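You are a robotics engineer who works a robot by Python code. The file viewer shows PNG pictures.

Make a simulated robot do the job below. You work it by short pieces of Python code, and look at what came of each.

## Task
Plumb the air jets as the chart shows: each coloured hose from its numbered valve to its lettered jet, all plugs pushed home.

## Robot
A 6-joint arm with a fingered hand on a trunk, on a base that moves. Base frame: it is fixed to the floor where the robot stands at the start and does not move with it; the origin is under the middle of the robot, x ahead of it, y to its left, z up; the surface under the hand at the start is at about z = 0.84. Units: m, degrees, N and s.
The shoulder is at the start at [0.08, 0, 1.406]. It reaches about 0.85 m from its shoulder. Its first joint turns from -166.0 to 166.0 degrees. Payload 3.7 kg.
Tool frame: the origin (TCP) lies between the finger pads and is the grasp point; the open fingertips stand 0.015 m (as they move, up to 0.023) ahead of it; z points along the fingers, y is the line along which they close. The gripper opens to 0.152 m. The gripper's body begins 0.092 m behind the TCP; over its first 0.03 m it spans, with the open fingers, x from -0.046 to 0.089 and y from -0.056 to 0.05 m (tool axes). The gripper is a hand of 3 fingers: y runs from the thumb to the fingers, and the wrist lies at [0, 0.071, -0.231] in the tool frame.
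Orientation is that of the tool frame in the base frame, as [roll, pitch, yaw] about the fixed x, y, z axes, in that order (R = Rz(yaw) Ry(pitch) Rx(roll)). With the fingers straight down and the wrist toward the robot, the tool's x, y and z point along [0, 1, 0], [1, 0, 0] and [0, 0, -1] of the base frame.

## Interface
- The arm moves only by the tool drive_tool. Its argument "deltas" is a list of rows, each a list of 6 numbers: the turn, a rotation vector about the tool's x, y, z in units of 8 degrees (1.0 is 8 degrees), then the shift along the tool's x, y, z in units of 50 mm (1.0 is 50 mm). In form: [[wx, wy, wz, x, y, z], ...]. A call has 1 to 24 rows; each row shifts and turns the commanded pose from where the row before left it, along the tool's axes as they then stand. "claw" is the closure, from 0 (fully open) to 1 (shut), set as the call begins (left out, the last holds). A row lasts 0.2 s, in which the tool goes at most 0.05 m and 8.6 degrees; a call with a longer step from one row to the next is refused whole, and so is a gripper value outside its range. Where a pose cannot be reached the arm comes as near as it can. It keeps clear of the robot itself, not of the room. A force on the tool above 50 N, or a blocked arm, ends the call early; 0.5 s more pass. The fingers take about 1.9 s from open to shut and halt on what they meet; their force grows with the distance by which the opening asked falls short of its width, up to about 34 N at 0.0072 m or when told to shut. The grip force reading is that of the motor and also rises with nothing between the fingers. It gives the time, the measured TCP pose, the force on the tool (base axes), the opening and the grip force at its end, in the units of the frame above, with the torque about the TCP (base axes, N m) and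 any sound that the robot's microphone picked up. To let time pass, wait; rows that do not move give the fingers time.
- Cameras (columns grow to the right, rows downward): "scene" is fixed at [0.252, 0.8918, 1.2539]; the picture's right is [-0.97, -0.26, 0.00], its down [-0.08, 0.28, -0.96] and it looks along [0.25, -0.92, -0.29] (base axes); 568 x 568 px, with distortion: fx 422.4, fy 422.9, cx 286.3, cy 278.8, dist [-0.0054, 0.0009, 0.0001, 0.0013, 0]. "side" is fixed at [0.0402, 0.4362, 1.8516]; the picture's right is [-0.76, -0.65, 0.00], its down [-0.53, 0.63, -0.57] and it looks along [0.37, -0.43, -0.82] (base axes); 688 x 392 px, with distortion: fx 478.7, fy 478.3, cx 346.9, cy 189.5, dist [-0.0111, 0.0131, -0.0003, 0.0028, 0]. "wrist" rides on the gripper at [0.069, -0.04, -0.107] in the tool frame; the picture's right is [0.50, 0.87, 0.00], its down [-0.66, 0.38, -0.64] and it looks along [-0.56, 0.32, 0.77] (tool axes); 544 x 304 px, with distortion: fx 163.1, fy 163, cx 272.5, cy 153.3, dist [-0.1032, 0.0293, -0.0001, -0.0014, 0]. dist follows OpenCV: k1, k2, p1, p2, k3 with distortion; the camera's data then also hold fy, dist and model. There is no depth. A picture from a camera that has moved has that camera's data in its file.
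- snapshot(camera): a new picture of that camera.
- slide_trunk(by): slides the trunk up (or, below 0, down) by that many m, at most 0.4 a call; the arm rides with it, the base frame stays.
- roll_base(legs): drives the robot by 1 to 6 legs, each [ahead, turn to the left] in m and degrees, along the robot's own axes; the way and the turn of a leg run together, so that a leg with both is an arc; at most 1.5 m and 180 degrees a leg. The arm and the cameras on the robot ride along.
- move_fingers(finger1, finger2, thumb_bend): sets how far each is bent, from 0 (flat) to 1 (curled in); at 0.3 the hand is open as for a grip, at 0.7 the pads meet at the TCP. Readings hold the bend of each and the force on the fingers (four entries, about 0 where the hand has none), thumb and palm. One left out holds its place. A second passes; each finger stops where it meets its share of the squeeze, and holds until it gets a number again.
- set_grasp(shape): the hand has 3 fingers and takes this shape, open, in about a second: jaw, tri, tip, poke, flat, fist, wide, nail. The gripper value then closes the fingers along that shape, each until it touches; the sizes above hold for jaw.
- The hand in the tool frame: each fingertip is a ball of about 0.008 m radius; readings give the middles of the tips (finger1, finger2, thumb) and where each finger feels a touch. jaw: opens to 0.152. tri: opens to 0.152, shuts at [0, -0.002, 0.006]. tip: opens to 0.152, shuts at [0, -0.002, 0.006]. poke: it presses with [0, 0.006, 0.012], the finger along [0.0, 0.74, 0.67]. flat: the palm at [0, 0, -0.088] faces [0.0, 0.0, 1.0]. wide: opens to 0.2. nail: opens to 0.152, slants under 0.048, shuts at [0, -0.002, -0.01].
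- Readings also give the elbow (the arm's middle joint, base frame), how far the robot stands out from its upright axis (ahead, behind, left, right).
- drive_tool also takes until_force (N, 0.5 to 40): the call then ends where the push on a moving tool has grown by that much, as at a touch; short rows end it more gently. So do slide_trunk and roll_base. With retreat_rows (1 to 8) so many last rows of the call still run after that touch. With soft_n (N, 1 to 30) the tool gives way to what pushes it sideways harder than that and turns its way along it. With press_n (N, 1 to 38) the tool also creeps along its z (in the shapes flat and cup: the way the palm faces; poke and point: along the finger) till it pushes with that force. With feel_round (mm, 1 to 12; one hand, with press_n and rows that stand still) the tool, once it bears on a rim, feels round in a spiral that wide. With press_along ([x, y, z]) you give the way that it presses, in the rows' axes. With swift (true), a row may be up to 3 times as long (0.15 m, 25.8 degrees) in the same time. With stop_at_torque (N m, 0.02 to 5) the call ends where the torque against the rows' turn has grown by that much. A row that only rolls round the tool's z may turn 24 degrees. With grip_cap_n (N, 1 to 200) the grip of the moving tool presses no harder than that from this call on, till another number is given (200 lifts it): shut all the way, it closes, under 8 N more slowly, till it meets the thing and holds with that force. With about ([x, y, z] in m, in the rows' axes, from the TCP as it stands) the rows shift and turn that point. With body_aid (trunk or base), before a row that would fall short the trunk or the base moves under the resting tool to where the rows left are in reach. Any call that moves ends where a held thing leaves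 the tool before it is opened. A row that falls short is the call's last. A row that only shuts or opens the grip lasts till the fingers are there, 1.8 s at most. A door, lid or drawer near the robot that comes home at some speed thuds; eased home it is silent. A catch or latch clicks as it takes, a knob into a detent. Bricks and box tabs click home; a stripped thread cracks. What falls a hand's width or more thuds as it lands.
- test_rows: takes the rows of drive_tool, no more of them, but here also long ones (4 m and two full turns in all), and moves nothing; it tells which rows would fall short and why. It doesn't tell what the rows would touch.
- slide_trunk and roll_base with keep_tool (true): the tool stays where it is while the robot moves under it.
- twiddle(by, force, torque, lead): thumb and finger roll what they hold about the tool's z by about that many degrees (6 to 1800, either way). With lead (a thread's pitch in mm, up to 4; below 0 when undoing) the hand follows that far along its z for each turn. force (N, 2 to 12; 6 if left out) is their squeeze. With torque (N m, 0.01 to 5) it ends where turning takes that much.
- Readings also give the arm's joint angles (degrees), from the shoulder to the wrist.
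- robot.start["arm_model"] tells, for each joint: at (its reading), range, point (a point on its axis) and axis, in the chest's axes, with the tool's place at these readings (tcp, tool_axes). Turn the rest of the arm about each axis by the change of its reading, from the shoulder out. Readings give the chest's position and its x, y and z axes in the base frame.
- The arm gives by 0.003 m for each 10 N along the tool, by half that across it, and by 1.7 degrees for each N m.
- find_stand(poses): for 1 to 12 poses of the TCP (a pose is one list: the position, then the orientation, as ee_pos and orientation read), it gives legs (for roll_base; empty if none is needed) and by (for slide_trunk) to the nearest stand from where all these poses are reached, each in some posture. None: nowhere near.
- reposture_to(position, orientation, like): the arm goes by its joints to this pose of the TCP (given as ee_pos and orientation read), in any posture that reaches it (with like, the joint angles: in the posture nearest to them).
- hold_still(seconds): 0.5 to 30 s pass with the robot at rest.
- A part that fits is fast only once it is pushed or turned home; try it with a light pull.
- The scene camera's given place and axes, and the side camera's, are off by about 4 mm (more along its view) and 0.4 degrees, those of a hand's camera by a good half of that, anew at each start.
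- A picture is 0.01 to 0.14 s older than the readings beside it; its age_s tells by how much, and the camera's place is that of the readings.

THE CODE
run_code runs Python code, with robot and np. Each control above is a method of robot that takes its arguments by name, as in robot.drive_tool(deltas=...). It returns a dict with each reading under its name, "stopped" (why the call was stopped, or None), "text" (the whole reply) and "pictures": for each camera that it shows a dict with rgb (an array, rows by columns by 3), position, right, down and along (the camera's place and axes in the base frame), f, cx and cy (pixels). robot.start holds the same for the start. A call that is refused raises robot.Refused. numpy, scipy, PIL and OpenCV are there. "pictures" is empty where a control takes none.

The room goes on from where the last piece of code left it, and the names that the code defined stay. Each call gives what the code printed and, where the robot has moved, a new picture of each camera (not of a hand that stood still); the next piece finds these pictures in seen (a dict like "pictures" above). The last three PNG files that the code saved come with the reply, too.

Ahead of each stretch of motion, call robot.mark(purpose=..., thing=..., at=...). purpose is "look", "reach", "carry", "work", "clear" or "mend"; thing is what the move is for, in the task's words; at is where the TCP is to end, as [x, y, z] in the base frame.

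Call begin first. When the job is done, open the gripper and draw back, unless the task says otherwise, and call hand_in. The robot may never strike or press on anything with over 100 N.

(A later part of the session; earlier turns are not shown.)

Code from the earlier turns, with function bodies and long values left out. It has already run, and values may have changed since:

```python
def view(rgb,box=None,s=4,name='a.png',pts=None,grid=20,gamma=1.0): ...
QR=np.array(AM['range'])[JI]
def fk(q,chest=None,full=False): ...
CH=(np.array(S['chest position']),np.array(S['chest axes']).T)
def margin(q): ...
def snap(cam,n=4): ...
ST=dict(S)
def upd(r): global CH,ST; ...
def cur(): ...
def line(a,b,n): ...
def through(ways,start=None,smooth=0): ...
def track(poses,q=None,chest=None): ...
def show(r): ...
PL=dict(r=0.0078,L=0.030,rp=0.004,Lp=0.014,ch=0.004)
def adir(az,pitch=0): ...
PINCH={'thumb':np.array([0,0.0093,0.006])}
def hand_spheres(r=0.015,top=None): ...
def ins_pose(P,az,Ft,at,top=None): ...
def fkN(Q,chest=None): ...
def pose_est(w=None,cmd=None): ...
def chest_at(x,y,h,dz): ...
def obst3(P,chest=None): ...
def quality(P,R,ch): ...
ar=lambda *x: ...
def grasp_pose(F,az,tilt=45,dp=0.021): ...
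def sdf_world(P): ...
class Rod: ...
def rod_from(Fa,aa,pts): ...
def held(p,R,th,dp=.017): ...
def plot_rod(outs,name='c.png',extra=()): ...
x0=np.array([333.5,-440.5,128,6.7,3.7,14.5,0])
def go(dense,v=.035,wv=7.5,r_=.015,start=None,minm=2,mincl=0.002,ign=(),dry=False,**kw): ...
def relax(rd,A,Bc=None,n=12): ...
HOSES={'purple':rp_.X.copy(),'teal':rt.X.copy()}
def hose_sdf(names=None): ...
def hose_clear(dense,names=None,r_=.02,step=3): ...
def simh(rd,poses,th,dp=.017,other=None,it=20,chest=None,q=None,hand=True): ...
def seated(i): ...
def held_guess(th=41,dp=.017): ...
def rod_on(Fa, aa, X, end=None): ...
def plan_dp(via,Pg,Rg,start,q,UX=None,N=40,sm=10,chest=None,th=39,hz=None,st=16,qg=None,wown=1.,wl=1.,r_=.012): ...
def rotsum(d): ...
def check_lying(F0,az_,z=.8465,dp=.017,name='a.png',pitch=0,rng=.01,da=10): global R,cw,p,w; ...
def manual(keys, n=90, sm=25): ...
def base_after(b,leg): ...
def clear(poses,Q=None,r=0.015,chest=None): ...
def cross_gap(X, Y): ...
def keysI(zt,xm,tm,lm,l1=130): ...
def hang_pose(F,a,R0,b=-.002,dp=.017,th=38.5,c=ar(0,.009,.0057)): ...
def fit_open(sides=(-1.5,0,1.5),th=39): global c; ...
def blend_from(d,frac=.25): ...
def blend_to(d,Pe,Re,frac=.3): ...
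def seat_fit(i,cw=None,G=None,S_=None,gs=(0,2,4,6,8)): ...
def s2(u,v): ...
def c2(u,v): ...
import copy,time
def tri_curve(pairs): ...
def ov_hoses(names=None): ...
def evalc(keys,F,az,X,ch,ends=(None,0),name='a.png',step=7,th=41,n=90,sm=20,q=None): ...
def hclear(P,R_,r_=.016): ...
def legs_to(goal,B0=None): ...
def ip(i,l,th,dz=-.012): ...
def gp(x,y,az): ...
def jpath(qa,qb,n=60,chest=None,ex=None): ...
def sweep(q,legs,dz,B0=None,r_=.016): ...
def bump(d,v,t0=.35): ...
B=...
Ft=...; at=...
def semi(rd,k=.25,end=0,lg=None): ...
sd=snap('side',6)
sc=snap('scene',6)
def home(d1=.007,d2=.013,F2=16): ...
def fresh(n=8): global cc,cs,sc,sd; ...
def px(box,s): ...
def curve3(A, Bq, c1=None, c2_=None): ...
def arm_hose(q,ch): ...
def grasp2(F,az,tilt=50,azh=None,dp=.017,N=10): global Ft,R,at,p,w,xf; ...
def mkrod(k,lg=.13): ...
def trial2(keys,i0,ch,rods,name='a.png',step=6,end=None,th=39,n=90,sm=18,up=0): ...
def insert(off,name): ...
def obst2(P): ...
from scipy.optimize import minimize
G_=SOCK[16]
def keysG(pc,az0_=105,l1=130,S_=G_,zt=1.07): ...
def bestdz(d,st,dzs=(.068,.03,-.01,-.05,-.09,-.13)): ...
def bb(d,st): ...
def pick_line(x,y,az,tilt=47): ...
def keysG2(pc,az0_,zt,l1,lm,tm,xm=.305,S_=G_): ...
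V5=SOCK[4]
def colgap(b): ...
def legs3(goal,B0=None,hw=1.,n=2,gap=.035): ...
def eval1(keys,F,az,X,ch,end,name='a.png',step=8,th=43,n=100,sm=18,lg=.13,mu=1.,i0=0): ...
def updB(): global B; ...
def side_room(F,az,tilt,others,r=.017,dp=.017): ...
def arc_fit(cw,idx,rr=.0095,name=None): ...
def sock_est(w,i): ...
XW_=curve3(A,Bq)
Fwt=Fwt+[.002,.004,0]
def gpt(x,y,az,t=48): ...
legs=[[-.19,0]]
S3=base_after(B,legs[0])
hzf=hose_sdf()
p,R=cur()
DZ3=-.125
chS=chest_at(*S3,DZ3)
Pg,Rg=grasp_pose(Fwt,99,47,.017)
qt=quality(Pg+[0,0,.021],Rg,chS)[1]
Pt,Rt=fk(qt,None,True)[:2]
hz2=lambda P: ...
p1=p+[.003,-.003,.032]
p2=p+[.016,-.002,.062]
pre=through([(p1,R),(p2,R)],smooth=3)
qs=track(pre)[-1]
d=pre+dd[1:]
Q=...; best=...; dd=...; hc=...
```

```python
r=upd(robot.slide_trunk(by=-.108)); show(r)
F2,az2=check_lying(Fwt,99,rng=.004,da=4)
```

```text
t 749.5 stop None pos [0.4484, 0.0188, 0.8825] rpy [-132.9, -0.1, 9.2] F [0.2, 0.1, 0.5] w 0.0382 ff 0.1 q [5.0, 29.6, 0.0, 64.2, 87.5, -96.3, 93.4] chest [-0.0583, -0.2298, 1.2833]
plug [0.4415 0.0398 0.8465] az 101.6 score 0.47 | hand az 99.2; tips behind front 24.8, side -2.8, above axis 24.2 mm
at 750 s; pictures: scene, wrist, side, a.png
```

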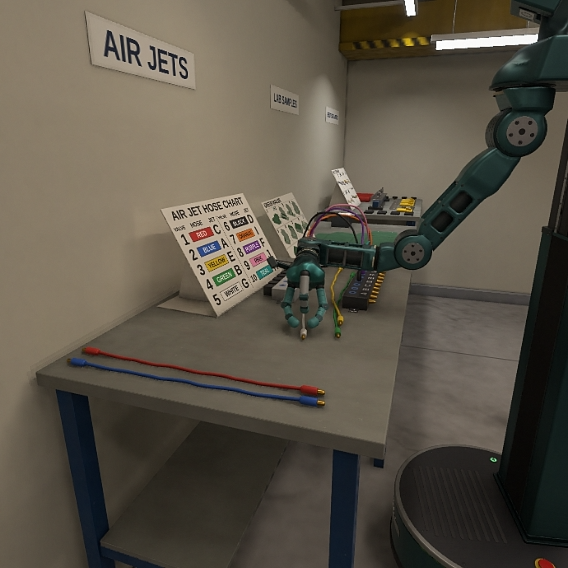

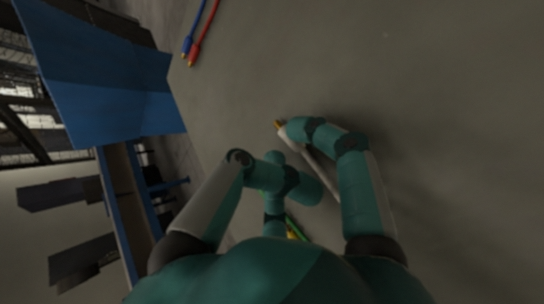

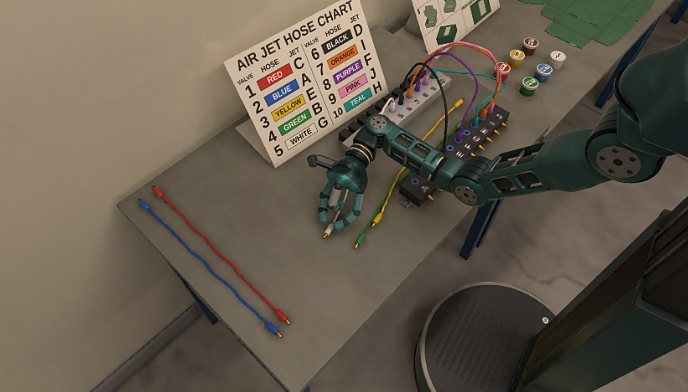

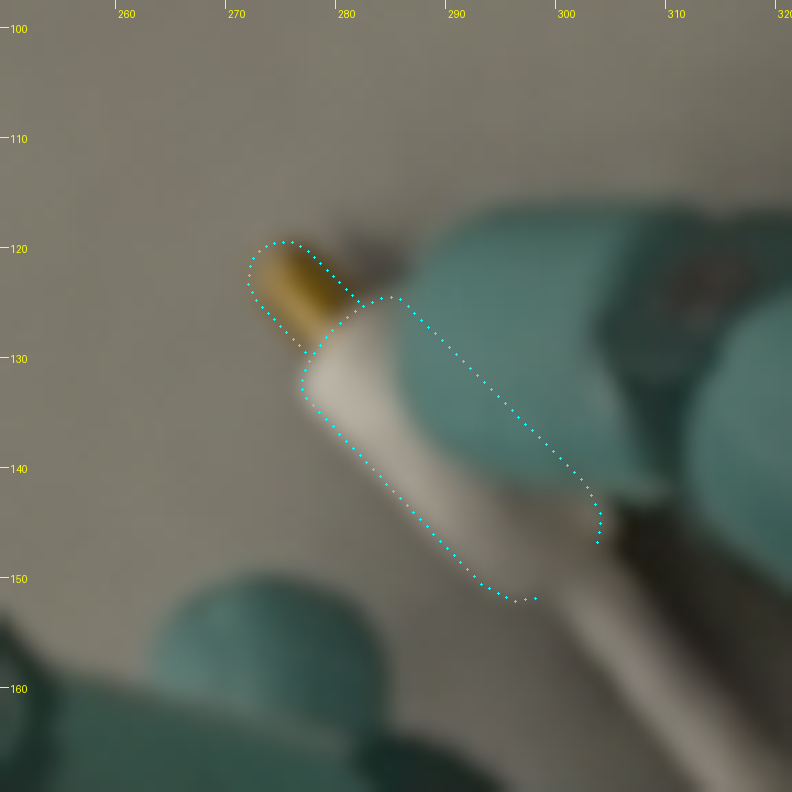

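```python
Fwt,azwt=F2+np.cross([0,0,1],adir(101))*.0007,101.
r=grasp2(Fwt,azwt,47,dp=.016,N=9)
```

```text
rows 2 margin 17.5 step 3.8 q3min 57 {'table': (0.002, 1, 0), 'valve': (0.0484, 1, 15), 'jet': (0.0461, 1, 17)} qend [  4.  31.  58.  87. -97.  88.]
t 750.8 stop None pos [0.4437, 0.0239, 0.8604] rpy [-132.9, -0.1, 10.8] F [-0.4, -0.4, 0.7] w 0.0382 ff 0.3 q [4.3, 30.7, 0.0, 57.7, 86.9, -97.1, 88.0] chest [-0.0582, -0.2297, 1.2833]
t 751.9 stop None pos [0.4446, 0.0227, 0.861] rpy [-132.6, -0.3, 10.9] F [-0.9, -0.7, 11.0] w 0.0382 ff 5.0 q [4.4, 31.1, 0.0, 56.6, 87.0, -97.2, 87.1] chest [-0.0596, -0.2308, 1.2832]
bend [0.65, 0.65, 1.0] forces [4.5, 6.4, 0.1, 0.0, 0.0, 0.0] tips [[0.0145, 0.009, 0.0072], [-0.016, 0.0088, 0.0073], [0.0005, 0.0301, -0.0381]] {'touch': [[0.0118, 0.012, 0.0164], [-0.0136, 0.0125, 0.0165], None]}
plug [0.4402 0.0388 0.8465] az 103.6 score 0.50 | hand az 101.2; tips behind front 17.6, side 0.2, above axis 3.0 mm
bend [0.67, 0.67, 1.0] forces [14.0, 15.0, 0.0, 0.0, 0.0, 0.0] tips [[0.0111, 0.0068, 0.0061], [-0.0119, 0.0066, 0.0051], [0.0005, 0.0301, -0.0381]] {'touch': [[0.0077, 0.0091, 0.007], [-0.0077, 0.0089, 0.0067], None]}
[43.6 16.  -1.7 -0.8 -0. ] 0.48
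at 753 s; pictures: scene, wrist, side, b.png, a.png
```

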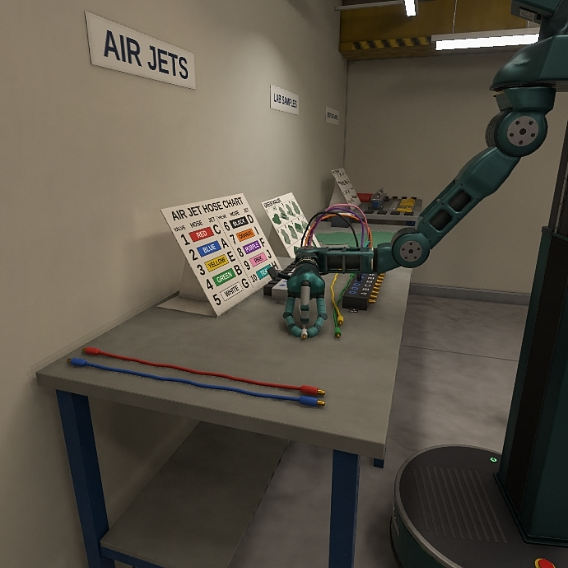

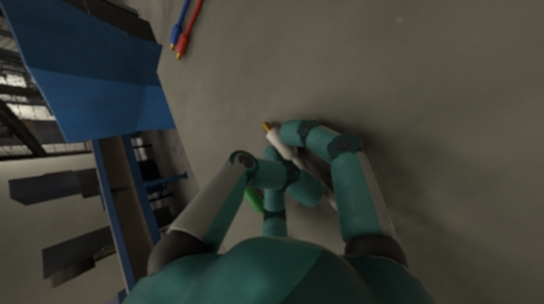

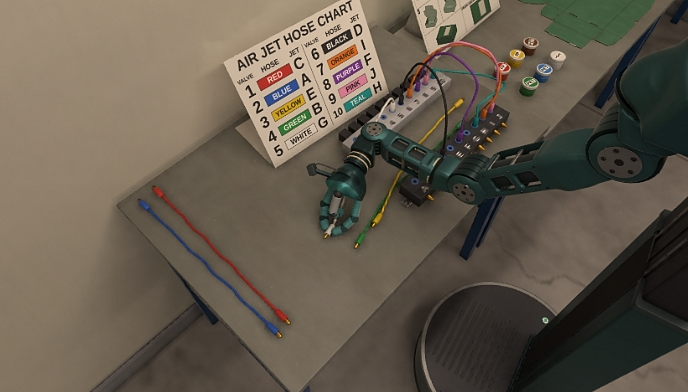

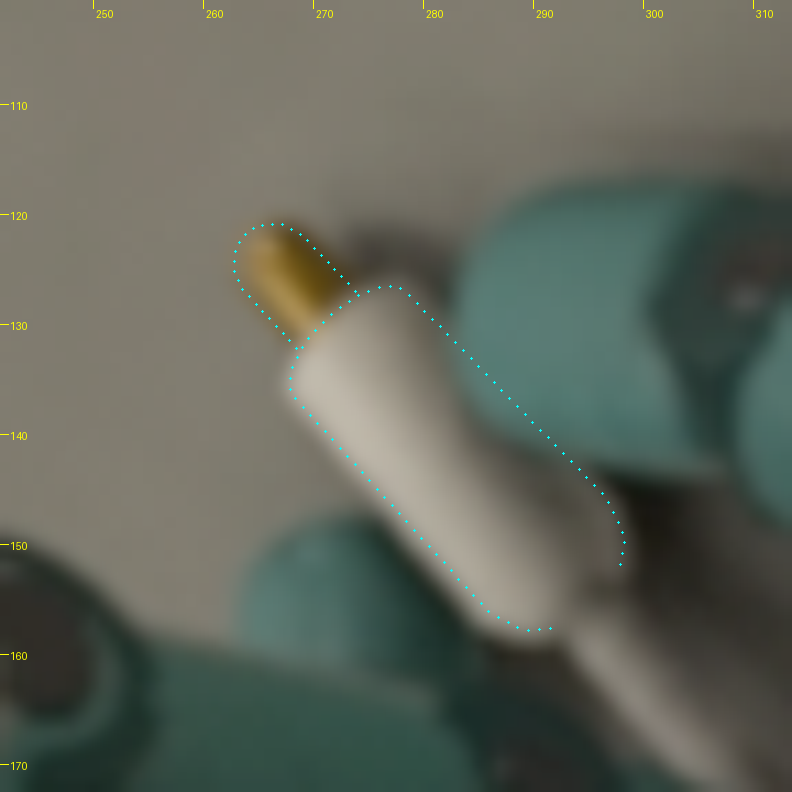

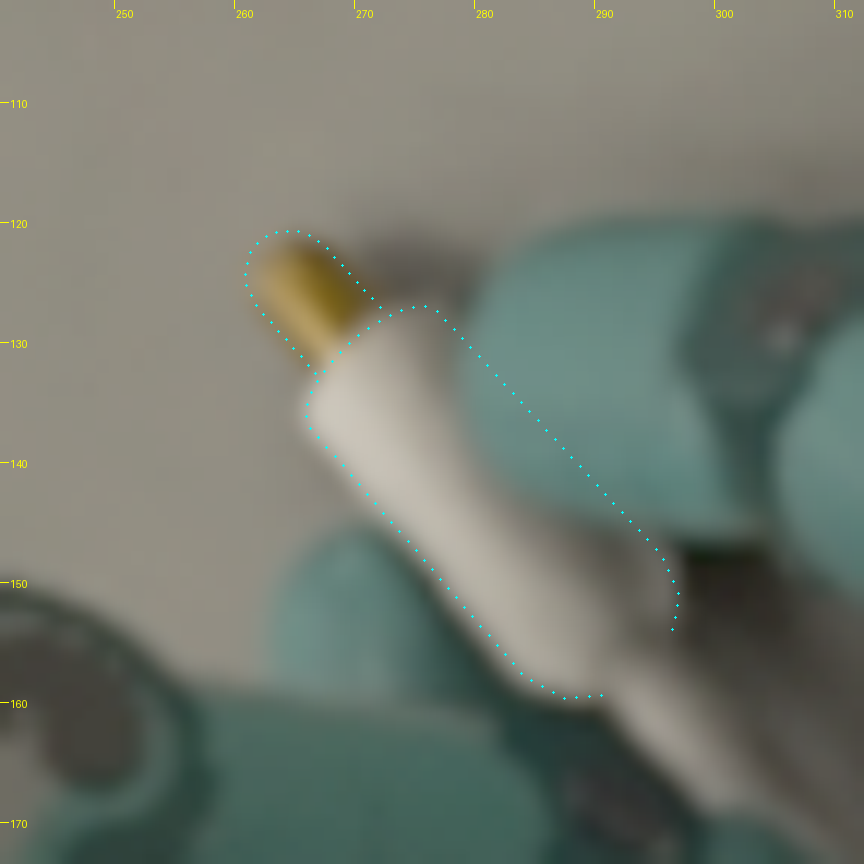

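```python
HOSES.pop('white',None); hzf=hose_sdf()
p,R=pose_est(); F0,a0_=held(p,R,43,.016); pc=cur()[0]+cur()[1]@PINCH['thumb']
Xb=np.vstack([XW_[1:],[[.548,-.35,.94]],V5+[0,0,.04],V5+[0,0,.03],V5-[0,0,.015]])
def mkrod2(k,lg=.14,i=4,L=.428):
    rd=Rod(rod_from(F0,a0_,Xb),lg,.15,1.,L); semi(rd,k,0); relax(rd,(F0,a0_),seated(i),5); return rd
rods=[mkrod2(.06),mkrod2(.2)]
for l in (122,126,130,134,138): print(l,[hclear(*ins_pose(G_+[0,0,h],l,*held_guess(43,.016))) for h in (-.003,.02,.045)])
for l in (215,220,225,230): print(l,[hclear(*ins_pose(G_+[0,0,h],l,*held_guess(43,.016))) for h in (-.003,.02,.045)])
```

```text
122 [(0.006, 29, {'jet': 0.004, 'plugs': 0.003}), (0.004, 24, {}), (0.0, 25, {})]
126 [(0.008, 9, {'jet': 0.004, 'plugs': 0.005}), (0.005, 24, {}), (0.001, 25, {})]
130 [(0.006, 9, {'jet': 0.004, 'plugs': 0.004}), (0.006, 24, {}), (0.002, 25, {})]
134 [(0.005, 9, {'jet': 0.004, 'plugs': 0.002}), (0.006, 5, {'plugs': 0.011}), (0.003, 25, {})]
138 [(0.003, 6, {'jet': 0.004, 'plugs': -0.0}), (0.004, 5, {'plugs': 0.01}), (0.003, 5, {})]
215 [(-0.011, 21, {'jet': 0.004, 'plugs': -0.001}), (0.004, 17, {'plugs': 0.01}), (0.006, 3, {})]
220 [(-0.009, 21, {'jet': 0.004, 'plugs': 0.002}), (0.007, 17, {'plugs': 0.011}), (0.009, 2, {})]
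225 [(-0.008, 22, {'jet': 0.004, 'plugs': 0.005}), (0.009, 21, {}), (0.011, 2, {})]
230 [(-0.007, 22, {'jet': 0.004, 'plugs': 0.005}), (0.009, 29, {}), (0.013, 2, {})]
at 753 s; pictures: none, as the robot has not moved
```

```python
UP=.188; chU=(CH[0]+[0,0,UP],CH[1])
dA=blend_from(manual([(pc,101,47),(pc+[-.002,-.012,.012],101,42),(ar(.432,-.04,.868),103,22)],n=20,sm=4),.4)
pcU=ar(.432,-.04,.868+UP)
endG=ins_pose(G_+[0,0,.018+PL['Lp']],130,*held_guess(43,.016))
def KG(x): return [(pcU,103,22),(ar(.40,-.11,1.02),112,-8),(ar(.345,-.20,.985),130,-40),(ar(.305,-.30,.98),146,-52),(ar(.295,-.39,.98),150,-52),(ar(x[0],x[1],x[2]),x[3],-49),(ar(x[4],x[5],x[6]),x[7],-45),(G_+[0,0,.049],130,-43)]
def cost(x):
    d=blend_to(manual(KG(x),n=90,sm=6),*endG,.08); c=np.array([hclear(*q_)[0] for q_ in d[58:]]); hp,hr=hand_spheres(.016)
    pl=min((obst2(hp@R_.T+P_)['plugs']-hr).min() for P_,R_ in d[70::2]); tip=min((P_+R_@(Ft+at*PL['Lp']))[2] for P_,R_ in d[60:-6])
    return (np.minimum(c-.008,0)**2).sum()*1e4+max(0,.004-pl)**2*1e5+max(0,.895-tip)**2*1e5+(((x-x0)/sg)**2).sum()*.15
def hclear(P,R_,r_=.016):
    hp,hr=hand_spheres(r_); A=hp@R_.T+P
    L=np.vstack([np.linspace(A[k],A[k+1],4) for k in (0,1,2,4,5,6,8,9,10)]+[A[12:],np.linspace(A[12],A[13],5)[2:4]]); lr=np.concatenate([np.linspace(hr[k],hr[k+1],4) for k in (0,1,2,4,5,6,8,9,10)]+[hr[12:],[.008,.008]])
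    dd=hzf(L)-lr; o={} if FAST else {k:round(float((v-lr).min()),3) for k,v in obst2(L).items() if (v-lr).min()<.012}
    return (float(dd.min()) if FAST else round(float(dd.min()),3)),int(dd.argmin()),o
x0=np.array([.305,-.45,.965,140,.335,-.45,.94,132]); sg=np.array([.02,.02,.02,15,.02,.02,.015,12]); FAST=True
o=minimize(lambda z:cost(x0+z*sg),np.zeros(8),method='Powell',options=dict(maxfev=400,xtol=.05)); xg=x0+o.x*sg; FAST=False; print(np.round(xg,3),o.fun)
d=blend_to(manual(KG(xg),n=90,sm=6),*endG,.08); print([hclear(*q_)[:2] for q_ in d[50::2]])
qA=track(dA); Qd=track(d,q=qA[-1],chest=chU); print(np.round([margin(x) for x in qA[::4]]),np.round([margin(x) for x in Qd[::5]]),clear(d,Qd,.016,chU)); print(np.round(Qd[::12]))
```

```text
[  0.289  -0.455   0.966 156.725   0.361  -0.449   0.945 126.949] 7.076678740282149
[(0.044, 0), (0.043, 1), (0.042, 3), (0.043, 3), (0.047, 3), (0.053, 0), (0.047, 0), (0.044, 0), (0.042, 1), (0.041, 3), (0.042, 3), (0.042, 3), (0.036, 5), (0.023, 5), (0.008, 6), (-0.006, 6), (-0.002, 7), (0.005, 9), (0.006, 24), (0.004, 24)]
[18. 17. 15. 13. 10.] [ 8.  2. -3. -6. -8. -7. -2.  3.  8. 15. 19. 19. 20. 20. 18. 17. 16. 16.] {'jet': (0.0394, 89, 0), 'plugs': (0.0182, 89, 0), 'column': (-0.0111, 50, 16)}
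[[   3.   28.   84.   66. -107.  106.]
 [  -3.   22.   97.   41. -119.  100.]
 [  -9.    9.  111.   14. -122.   82.]
 [ -10.   -8.  121.   -3. -111.   61.]
 [   8.  -22.  128.   -7.  -96.   33.]
 [  37.  -21.  127.   -0.  -93.    2.]
 [  57.  -12.  118.    4.  -98.  -23.]
 [  35.   -2.  105.   -2.  -99.   23.]]
at 753 s; pictures: none, as the robot has not moved
```

```python
def path_cost(d,q,ch,mg=5.,col=.012):
    Qd=track(d,q=q,chest=ch)
    if np.isnan(Qd).any(): return 1e3+np.isnan(Qd[:,0]).sum()
    m=np.minimum(Qd-QR[:,0],QR[:,1]-Qd).min(1); pts=fkN(Qd,ch)[2]; c=obst3(pts[:,2],ch)['column']-.06
    return (np.maximum(0,mg-m)**2).sum()*.3+(np.maximum(0,col-c)**2).sum()*2e4
def optkeys(K0,free,sg,ch,q,end,n=60,sm=5,hm=.008,zmin=None,extra=None,maxfev=900,w0=.15):
    # free: indices of keys to vary; sg: scale (x,y,z,az,tilt)
    global FAST
    def mk(z):
        K=list(K0)
        for k,zz in zip(free,z.reshape(-1,5)):
            v=zz*sg; K[k]=(K0[k][0]+v[:3],K0[k][1]+v[3],K0[k][2]+v[4])
        return K
    hp,hr=hand_spheres(.016)
    def f(z):
        K=mk(z); d=manual(K,n=n,sm=sm); d=d if end is None else blend_to(d,*end,.08); c=np.array([hclear(*x)[0] for x in d])
        A=np.vstack([hp@R_.T+P_ for P_,R_ in d[2:-2]]); ob=np.min(list(obst2(A).values()),0)-np.tile(hr,len(d)-4)
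        return (np.minimum(c-hm,0)**2).sum()*1.5e4+(np.minimum(ob-.008,0)**2).sum()*1e5+path_cost(d,q,ch)+(z**2).sum()*w0+(extra(d,K) if extra else 0)
    FAST=True
    try: o=minimize(f,np.zeros(5*len(free)),method='L-BFGS-B',options=dict(maxfun=maxfev,eps=.02))
    finally: FAST=False
    K=mk(o.x); print('cost %.1f'%o.fun); [print('  ',np.round(k[0],3),round(k[1]),round(k[2])) for k in K]; return K
K0=[(pcU,103,22),(ar(.40,-.10,1.0),102,-2),(ar(.34,-.19,.975),112,-33),(ar(.295,-.29,.975),128,-45),(ar(.29,-.39,.975),142,-48),(ar(.30,-.45,.966),148,-48),(ar(.35,-.449,.945),130,-45),(G_+[0,0,.049],130,-43)]
t0=time.time()
KGo=optkeys(K0,[1,2,3,4,5,6],np.array([.015,.02,.008,15,10]),chU,qA[-1],endG); print(time.time()-t0)
d,fin=trial2(KGo,4,chU,[],end=endG,th=43,n=90,sm=10) if False else (blend_to(manual(KGo,n=90,sm=11),*endG,.08),None)
Qd=track(d,q=qA[-1],chest=chU); print(np.round([margin(x) for x in Qd[::5]]),clear(d,Qd,.016,chU),[hclear(*q_)[:2] for q_ in d[50::2]])
```

```text
cost 8.2
   [ 0.432 -0.04   1.056] 103 22
   [ 0.401 -0.097  0.998] 91 -3
   [ 0.344 -0.184  0.969] 96 -43
   [ 0.295 -0.289  0.974] 127 -48
   [ 0.29  -0.39   0.975] 142 -48
   [ 0.3   -0.452  0.966] 149 -48
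   [ 0.352 -0.451  0.945] 128 -45
   [ 0.353 -0.43   0.924] 130 -43
75.14531517028809
[ 8.  8.  9.  9.  6.  5.  5.  5.  5.  7. 11. 13. 15. 15. 16. 16. 16. 16.] {'jet': (0.0394, 89, 0), 'plugs': (0.0182, 89, 0), 'column': (0.0121, 57, 16)} [(0.054, 1), (0.049, 3), (0.045, 3), (0.043, 3), (0.043, 3), (0.046, 3), (0.049, 5), (0.052, 0), (0.046, 0), (0.04, 2), (0.036, 3), (0.032, 3), (0.029, 3), (0.024, 5), (0.014, 6), (0.0, 6), (-0.008, 7), (-0.001, 6), (0.005, 9), (0.006, 24)]
at 753 s; pictures: none, as the robot has not moved
```

```python
dU=line(dA[-1],(dA[-1][0]+[0,0,UP],dA[-1][1]),14); fin=[]
for rd0 in rods:
    rd=copy.deepcopy(rd0); simh(rd,dA[::2],43,other=seated(4),hand=False); o1=simh(rd,dU,43,other=seated(4),hand=False)
    X_=rd.X; print('stretch %.4f'%(np.linalg.norm(np.diff(X_,axis=0),axis=1).sum()-rd.l.sum()),'chord',np.linalg.norm(X_[2]-X_[-3]).round(3))
    o=simh(rd,d[::2]+[d[-1]]*3,43,other=seated(4),chest=chU,q=qA[-1]); fin.append(o[-1][2])
    for x in o[::4]+[o[-1]]: print(np.round(x[0],3),'kap %d side %d hand %.3f'%x[3:6],'top',np.round(x[2][x[2][:,2].argmax()],3),cross_gap(x[2],HOSES['black']),cross_gap(x[2],HOSES['purple']))
plot_rod(o[::4]+[o[-1]],'a.png',extra=list(HOSES.values())+fin)
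```

```text
stretch -0.0020 chord 0.373
[ 0.431 -0.036  1.066] kap 36 side 5 hand 0.012 top [ 0.459 -0.132  1.063] None None
[ 0.414 -0.067  1.031] kap 32 side 8 hand 0.012 top [ 0.463 -0.241  1.066] None None
[ 0.393 -0.1    1.001] kap 38 side 11 hand 0.013 top [ 0.455 -0.282  1.066] None None
[ 0.366 -0.138  0.984] kap 45 side 22 hand 0.015 top [ 0.455 -0.295  1.073] None None
[ 0.34  -0.179  0.971] kap 40 side 42 hand 0.013 top [ 0.467 -0.287  1.076] None None
[ 0.316 -0.226  0.972] kap 34 side 49 hand 0.011 top [ 0.467 -0.29   1.077] None None
[ 0.294 -0.273  0.973] kap 35 side 51 hand 0.011 top [ 0.457 -0.302  1.077] None None
[ 0.286 -0.323  0.974] kap 31 side 54 hand 0.010 top [ 0.45  -0.318  1.078] None None
[ 0.283 -0.374  0.974] kap 27 side 56 hand 0.009 top [ 0.442 -0.338  1.078] 0.02 None
[ 0.288 -0.424  0.968] kap 23 side 56 hand 0.009 top [ 0.437 -0.362  1.076] 0.006 0.16
[ 0.318 -0.444  0.955] kap 5 side 45 hand 0.008 top [ 0.446 -0.378  1.08 ] 0.009 0.023
[ 0.345 -0.426  0.928] kap 5 side 17 hand 0.006 top [ 0.454 -0.398  1.079] 0.017 -0.017
[ 0.346 -0.422  0.923] kap 7 side 14 hand 0.006 top [ 0.453 -0.401  1.078] 0.015 -0.019
stretch -0.0017 chord 0.373
[ 0.431 -0.036  1.066] kap 26 side 3 hand 0.010 top [ 0.458 -0.132  1.068] None None
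[ 0.414 -0.067  1.031] kap 23 side 7 hand 0.010 top [ 0.455 -0.219  1.069] None None
[ 0.393 -0.1    1.001] kap 26 side 12 hand 0.010 top [ 0.449 -0.258  1.07 ] None None
[ 0.366 -0.138  0.984] kap 31 side 20 hand 0.012 top [ 0.445 -0.27   1.076] None None
[ 0.34  -0.179  0.971] kap 33 side 30 hand 0.013 top [ 0.443 -0.275  1.077] None None
[ 0.316 -0.226  0.972] kap 33 side 29 hand 0.013 top [ 0.435 -0.294  1.081] None None
[ 0.294 -0.273  0.973] kap 35 side 29 hand 0.013 top [ 0.425 -0.315  1.082] None None
[ 0.286 -0.323  0.974] kap 33 side 30 hand 0.013 top [ 0.421 -0.339  1.084] 0.028 None
[ 0.283 -0.374  0.974] kap 31 side 32 hand 0.012 top [ 0.418 -0.365  1.084] 0.012 None
[ 0.288 -0.424  0.968] kap 27 side 34 hand 0.012 top [ 0.416 -0.39   1.08 ] 0.002 0.076
[ 0.318 -0.444  0.955] kap 13 side 28 hand 0.008 top [ 0.448 -0.397  1.083] 0.011 0.022
[ 0.345 -0.426  0.928] kap 5 side 12 hand 0.005 top [ 0.453 -0.401  1.079] 0.013 -0.008
[ 0.346 -0.422  0.923] kap 4 side 10 hand 0.005 top [ 0.451 -0.399  1.077] 0.012 -0.015
at 753 s; pictures: a.png
```

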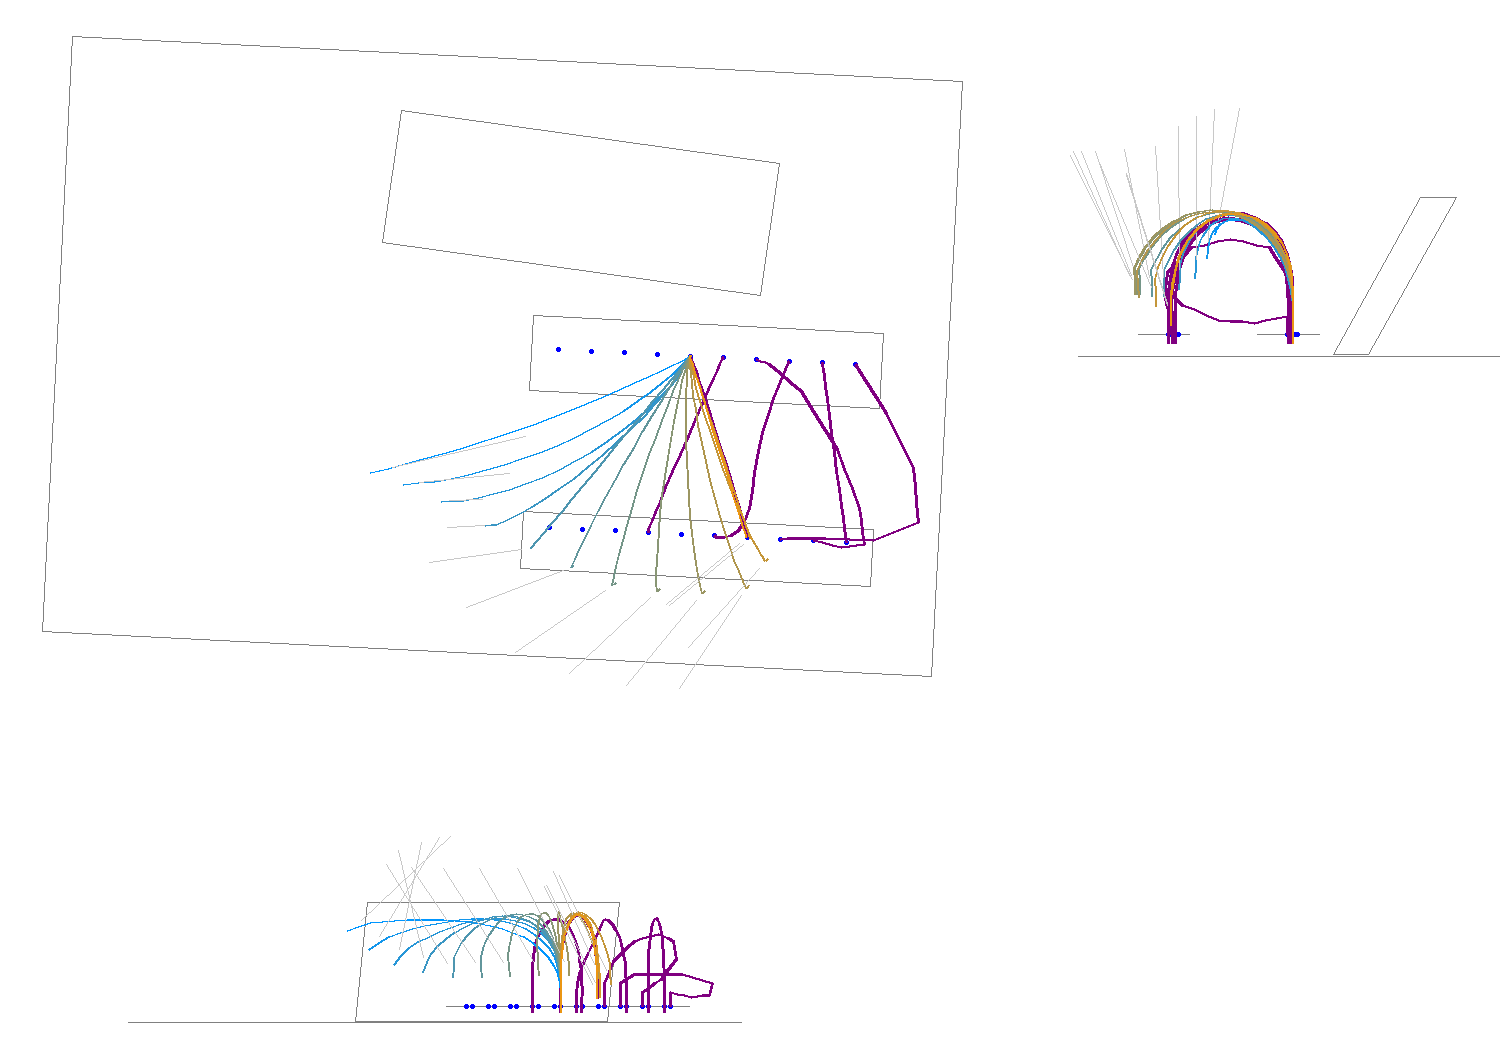

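```python
import inspect,time
s=snap('side',3); view(s['rgb'],(0,0,688,392),s=2,name='a.png')
s=snap('scene',3); view(s['rgb'],(0,0,568,568),s=2,name='b.png')
s=snap('wrist',3); view(s['rgb'],(0,0,544,304),s=2,name='c.png')
print(len(dA),dA[0],dA[-1])
```

```text
20 (array([0.4447, 0.023 , 0.8591]), array([[ 0.9826,  0.1287, -0.1339],
       [ 0.1857, -0.6672,  0.7214],
       [ 0.0035, -0.7337, -0.6794]])) (array([ 0.431 , -0.0358,  0.8778]), array([[ 0.9744,  0.2086, -0.0843],
       [ 0.225 , -0.9034,  0.365 ],
       [ 0.    , -0.3746, -0.9272]]))
at 753 s; pictures: a.png, b.png, c.png
```

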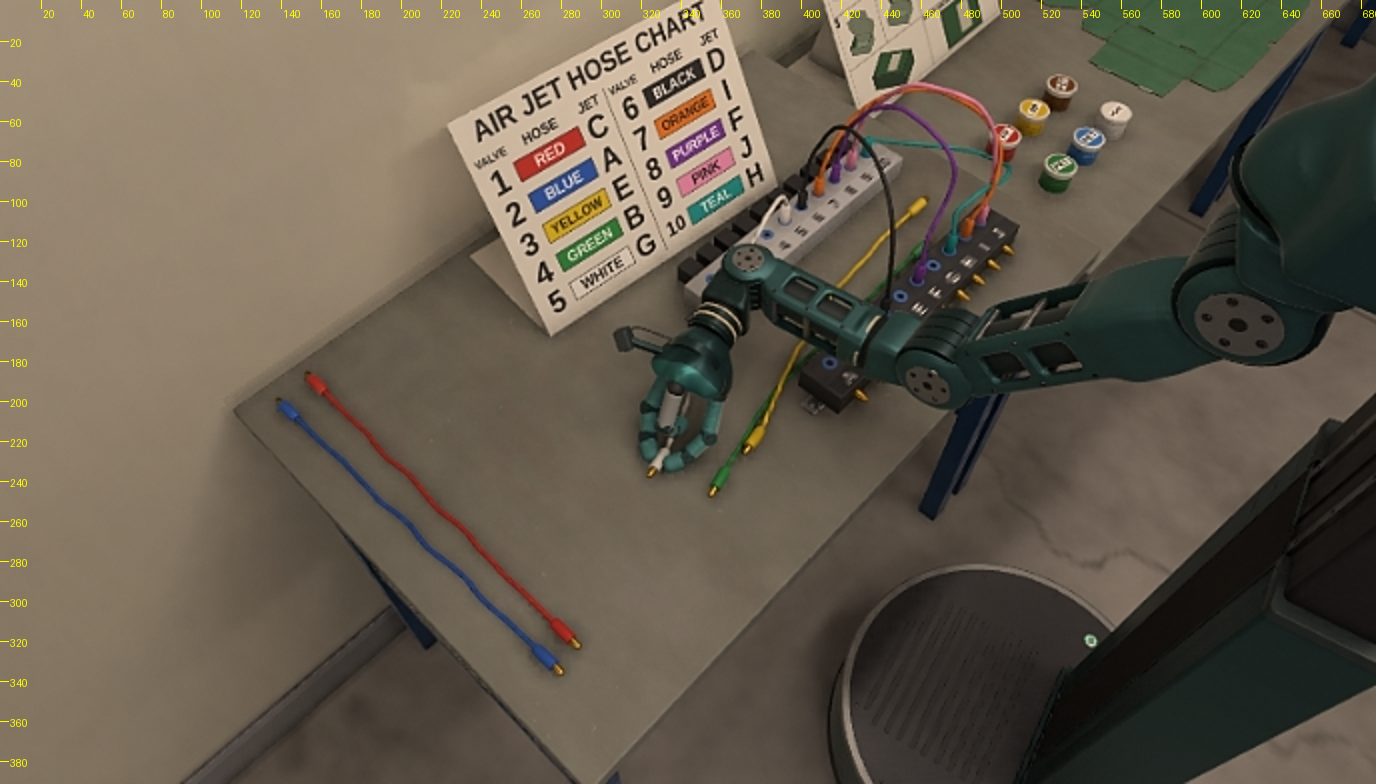

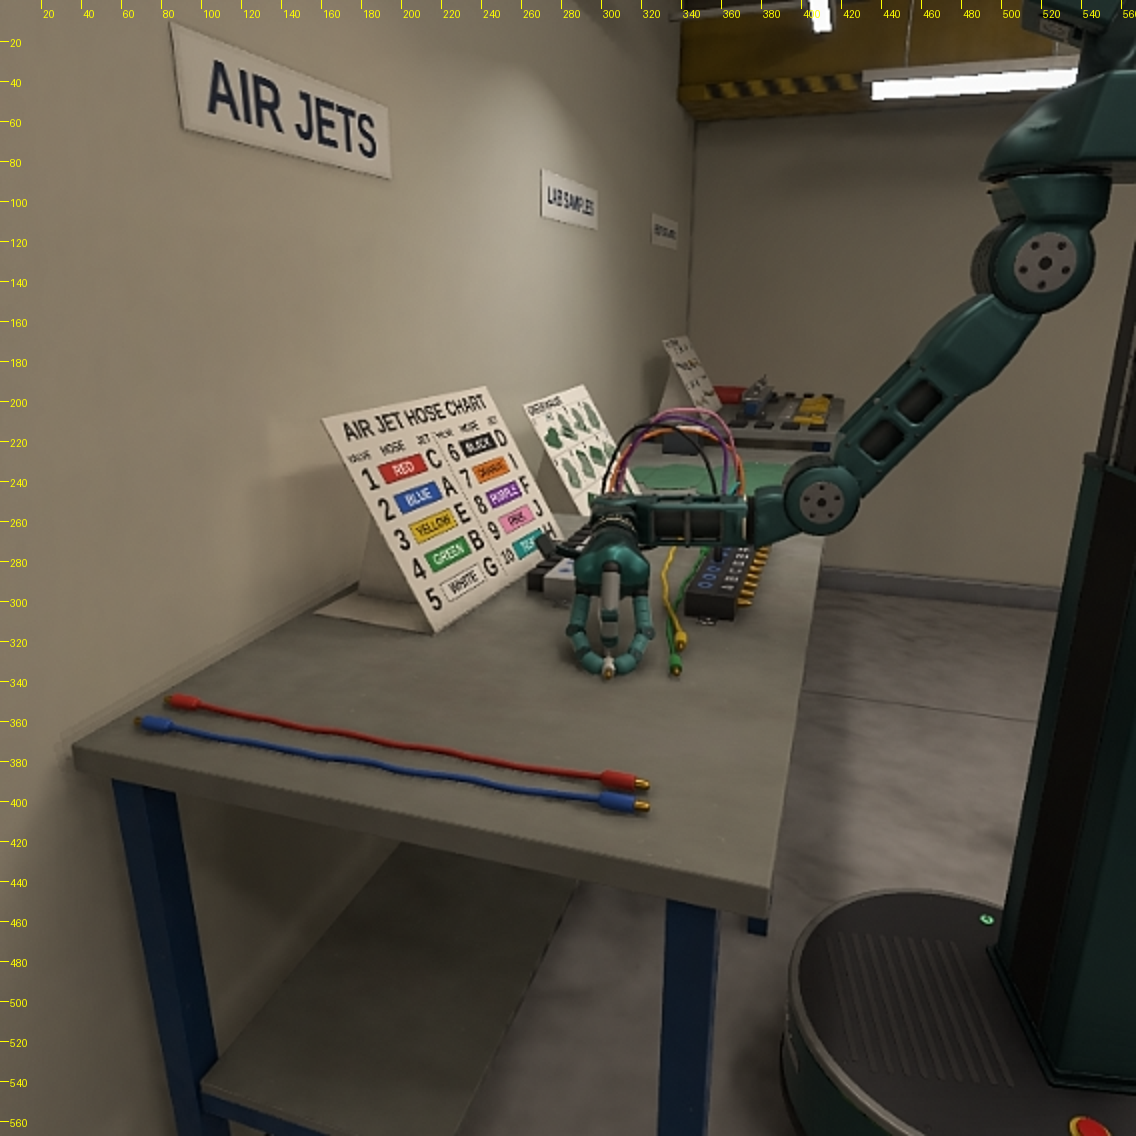

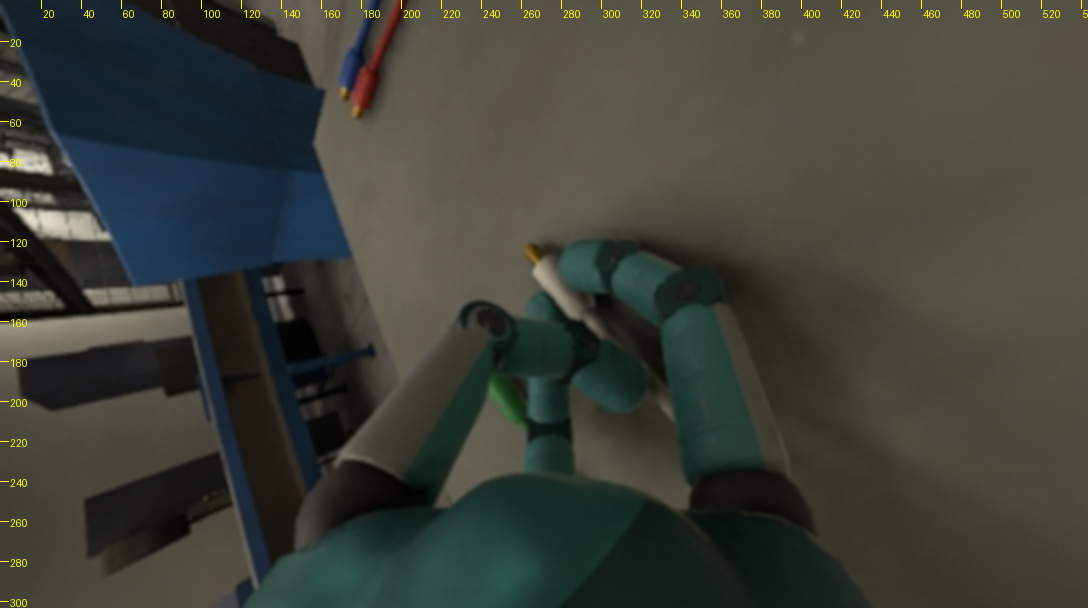

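```python
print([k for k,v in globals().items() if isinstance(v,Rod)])
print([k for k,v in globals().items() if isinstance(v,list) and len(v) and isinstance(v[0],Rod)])
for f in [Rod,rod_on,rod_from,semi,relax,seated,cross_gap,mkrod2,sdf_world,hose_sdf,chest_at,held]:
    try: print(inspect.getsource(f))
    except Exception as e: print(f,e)
print({k:(np.round(v[0],3),np.round(v[v[:,2].argmax()],3),np.round(v[-1],3)) for k,v in HOSES.items()})
```

```text
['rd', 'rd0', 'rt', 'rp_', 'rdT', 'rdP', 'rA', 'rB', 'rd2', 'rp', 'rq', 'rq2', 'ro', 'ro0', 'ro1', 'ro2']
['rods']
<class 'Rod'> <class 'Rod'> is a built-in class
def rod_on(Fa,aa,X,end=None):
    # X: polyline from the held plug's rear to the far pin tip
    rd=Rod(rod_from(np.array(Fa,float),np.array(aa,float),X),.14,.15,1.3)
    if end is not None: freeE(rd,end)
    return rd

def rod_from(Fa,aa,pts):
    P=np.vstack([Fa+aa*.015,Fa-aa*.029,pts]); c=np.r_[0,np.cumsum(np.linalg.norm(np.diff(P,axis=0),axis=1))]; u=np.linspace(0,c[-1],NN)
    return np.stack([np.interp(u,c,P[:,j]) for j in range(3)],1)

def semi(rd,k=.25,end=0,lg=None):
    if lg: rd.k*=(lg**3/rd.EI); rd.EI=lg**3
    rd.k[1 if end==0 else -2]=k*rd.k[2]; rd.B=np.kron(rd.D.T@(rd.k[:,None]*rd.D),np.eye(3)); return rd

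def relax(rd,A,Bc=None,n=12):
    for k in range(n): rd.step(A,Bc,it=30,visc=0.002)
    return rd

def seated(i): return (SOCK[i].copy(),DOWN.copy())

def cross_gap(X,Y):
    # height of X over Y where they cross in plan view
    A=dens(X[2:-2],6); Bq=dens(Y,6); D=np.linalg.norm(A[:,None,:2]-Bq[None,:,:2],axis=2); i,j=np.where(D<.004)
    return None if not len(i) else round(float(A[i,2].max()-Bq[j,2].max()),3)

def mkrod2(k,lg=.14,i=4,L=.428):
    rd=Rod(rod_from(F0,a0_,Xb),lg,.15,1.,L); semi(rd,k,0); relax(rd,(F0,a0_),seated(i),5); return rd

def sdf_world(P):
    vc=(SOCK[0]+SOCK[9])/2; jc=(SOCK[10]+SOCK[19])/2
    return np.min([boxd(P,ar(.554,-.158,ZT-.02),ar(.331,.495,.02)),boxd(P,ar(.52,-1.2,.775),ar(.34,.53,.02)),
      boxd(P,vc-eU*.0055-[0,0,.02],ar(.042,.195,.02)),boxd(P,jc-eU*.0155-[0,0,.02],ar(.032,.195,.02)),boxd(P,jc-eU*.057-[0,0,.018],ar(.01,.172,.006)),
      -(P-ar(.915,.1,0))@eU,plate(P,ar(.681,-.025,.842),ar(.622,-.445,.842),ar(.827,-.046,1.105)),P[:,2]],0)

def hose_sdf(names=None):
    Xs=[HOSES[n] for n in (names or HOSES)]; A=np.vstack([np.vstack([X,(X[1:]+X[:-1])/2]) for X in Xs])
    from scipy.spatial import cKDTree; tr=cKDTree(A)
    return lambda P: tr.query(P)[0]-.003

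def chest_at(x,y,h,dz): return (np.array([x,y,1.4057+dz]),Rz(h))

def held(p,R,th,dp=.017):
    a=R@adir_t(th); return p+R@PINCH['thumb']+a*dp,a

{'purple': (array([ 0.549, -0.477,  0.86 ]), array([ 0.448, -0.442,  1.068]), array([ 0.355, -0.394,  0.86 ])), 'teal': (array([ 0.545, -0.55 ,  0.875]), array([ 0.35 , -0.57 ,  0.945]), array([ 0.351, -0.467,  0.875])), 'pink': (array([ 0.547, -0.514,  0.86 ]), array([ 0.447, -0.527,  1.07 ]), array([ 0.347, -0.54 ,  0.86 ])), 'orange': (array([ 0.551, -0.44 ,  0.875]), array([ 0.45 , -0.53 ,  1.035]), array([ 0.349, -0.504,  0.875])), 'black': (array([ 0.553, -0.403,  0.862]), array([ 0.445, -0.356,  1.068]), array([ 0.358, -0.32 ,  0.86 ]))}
at 753 s; pictures: none, as the robot has not moved
```

```python
import copy
for r_ in rods: print(np.round(r_.X[[0,5,10,15,20,-1]],3))
print(ST['chest'] if 'chest' in ST else [k for k in ST])
chU=chest_at(*B,-0.122+UP); print(CH,chU)
def trialW(keys,name='a.png',rods_=None):
    d=blend_to(manual(keys,n=90,sm=18),*endG,.12)
    QA=track(dA); Qd=track(d,q=QA[-1],chest=chU)
    print('margin',np.round([margin(x) for x in Qd[::6]]),'min %.1f'%min(margin(x) for x in Qd),'q3',np.round(np.nanmin(Qd[:,2])),clear(d,Qd,.016,chU),'hoses',[hclear(*x)[0] for x in d[::8]],'arm',min(arm_hose(q,chU) for q in Qd[::4]))
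    fin=[]
    for rd in (rods_ or rods):
        rd=copy.deepcopy(rd)
        simh(rd,dA[::2],43,other=seated(4),hand=False)
        simh(rd,line(dA[-1],(dA[-1][0]+[0,0,UP],dA[-1][1]),8),43,other=seated(4),hand=False)
        o=simh(rd,d[::2]+[d[-1]]*4,43,other=seated(4),chest=chU,q=Qd[0]); fin.append(o[-1][2])
        print([ (cross_gap(x[2],HOSES['black']),cross_gap(x[2],HOSES['purple'])) for x in o[14::3]])
        print('kap',[int(x[3]) for x in o[::4]],'side',[int(x[4]) for x in o[::4]])
    plot_rod(o[::4]+[o[-1]],name,extra=list(HOSES.values())+fin); return d,fin
d,fin=trialW(KGo)
K2=[(k[0].copy(),k[1],k[2]) for k in KGo]
for j,dz_ in ((3,.012),(4,.025),(5,.025),(6,.01)): K2[j][0][2]+=dz_
d2,fin2=trialW(K2,'b.png')
```

```text
[[ 0.438  0.054  0.848]
 [ 0.463 -0.05   0.862]
 [ 0.492 -0.149  0.895]
 [ 0.519 -0.245  0.935]
 [ 0.548 -0.346  0.938]
 [ 0.554 -0.367  0.86 ]]
[[ 0.438  0.054  0.848]
 [ 0.463 -0.051  0.86 ]
 [ 0.491 -0.149  0.893]
 [ 0.519 -0.246  0.934]
 [ 0.548 -0.346  0.938]
 [ 0.554 -0.367  0.86 ]]
['stopped', 'text', 'time_s', 'ee_pos', 'orientation', 'force', 'mean force', 'wrist_torque', 'grip_width', 'finger_force', 'shape', 'bend', 'finger forces', 'fingertips', 'touch', 'joint angles', 'elbow', 'trunk travel left (down, up)', 'robot x, y, heading', 'stands out', 'chest position', 'chest axes', 'pictures']
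(array([-0.0597, -0.2305,  1.2831]), array([[ 0.9904, -0.1382, -0.0007],
       [ 0.1382,  0.9904, -0.0005],
       [ 0.0007,  0.0004,  1.    ]])) (array([-0.0579, -0.2299,  1.4717]), array([[ 0.9904, -0.1381,  0.    ],
       [ 0.1381,  0.9904,  0.    ],
       [ 0.    ,  0.    ,  1.    ]]))
margin [ 8.  8.  9.  7.  5.  5.  5.  6.  9. 13. 15. 15. 16. 16. 16.] min 4.9 q3 85.0 {'jet': (0.0394, 89, 0), 'plugs': (0.0182, 89, 0), 'column': (0.0105, 57, 16)} hoses [0.203, 0.21, 0.194, 0.159, 0.121, 0.083, 0.057, 0.043, 0.052, 0.031, 0.0, 0.006] arm 0.109
[(None, None), (None, None), (None, None), (None, None), (None, None), (0.054, None), (0.02, None), (0.009, None), (0.005, 0.058), (0.012, 0.012), (0.015, -0.018), (0.015, -0.022)]
kap [36, 32, 38, 45, 40, 34, 35, 31, 26, 22, 4, 4, 6] side [4, 8, 11, 22, 41, 49, 52, 54, 56, 55, 45, 17, 14]
[(None, None), (None, None), (None, None), (None, None), (None, None), (0.02, None), (0.012, None), (0.005, 0.106), (0.003, 0.042), (0.014, 0.017), (0.013, -0.008), (0.012, -0.015)]
kap [26, 23, 26, 31, 33, 33, 35, 33, 31, 27, 13, 5, 4] side [3, 7, 12, 20, 29, 29, 29, 30, 32, 34, 28, 12, 10]
margin [ 8.  8.  9.  7.  5.  5.  4.  5.  7. 10. 10. 10. 11. 12. 14.] min 4.1 q3 85.0 {'jet': (0.0394, 89, 0), 'plugs': (0.0182, 89, 0), 'column': (0.0142, 55, 16)} hoses [0.203, 0.211, 0.192, 0.156, 0.116, 0.08, 0.057, 0.047, 0.052, 0.031, -0.006, 0.005] arm 0.109
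[(None, None), (None, None), (None, None), (None, None), (None, None), (0.052, None), (0.026, None), (0.017, None), (0.014, 0.054), (0.02, 0.008), (0.018, -0.014), (0.015, -0.019)]
kap [36, 32, 38, 45, 39, 35, 36, 32, 29, 24, 3, 6, 7] side [4, 8, 12, 24, 43, 51, 55, 59, 62, 60, 45, 17, 14]
[(None, None), (None, None), (None, None), (None, None), (0.065, None), (0.026, None), (0.019, None), (0.012, 0.094), (0.015, 0.043), (0.021, 0.015), (0.015, -0.01), (0.012, -0.015)]
kap [26, 23, 26, 32, 33, 35, 38, 36, 34, 29, 11, 5, 4] side [3, 7, 12, 21, 30, 30, 31, 34, 37, 39, 29, 12, 10]
at 753 s; pictures: a.png, b.png
```

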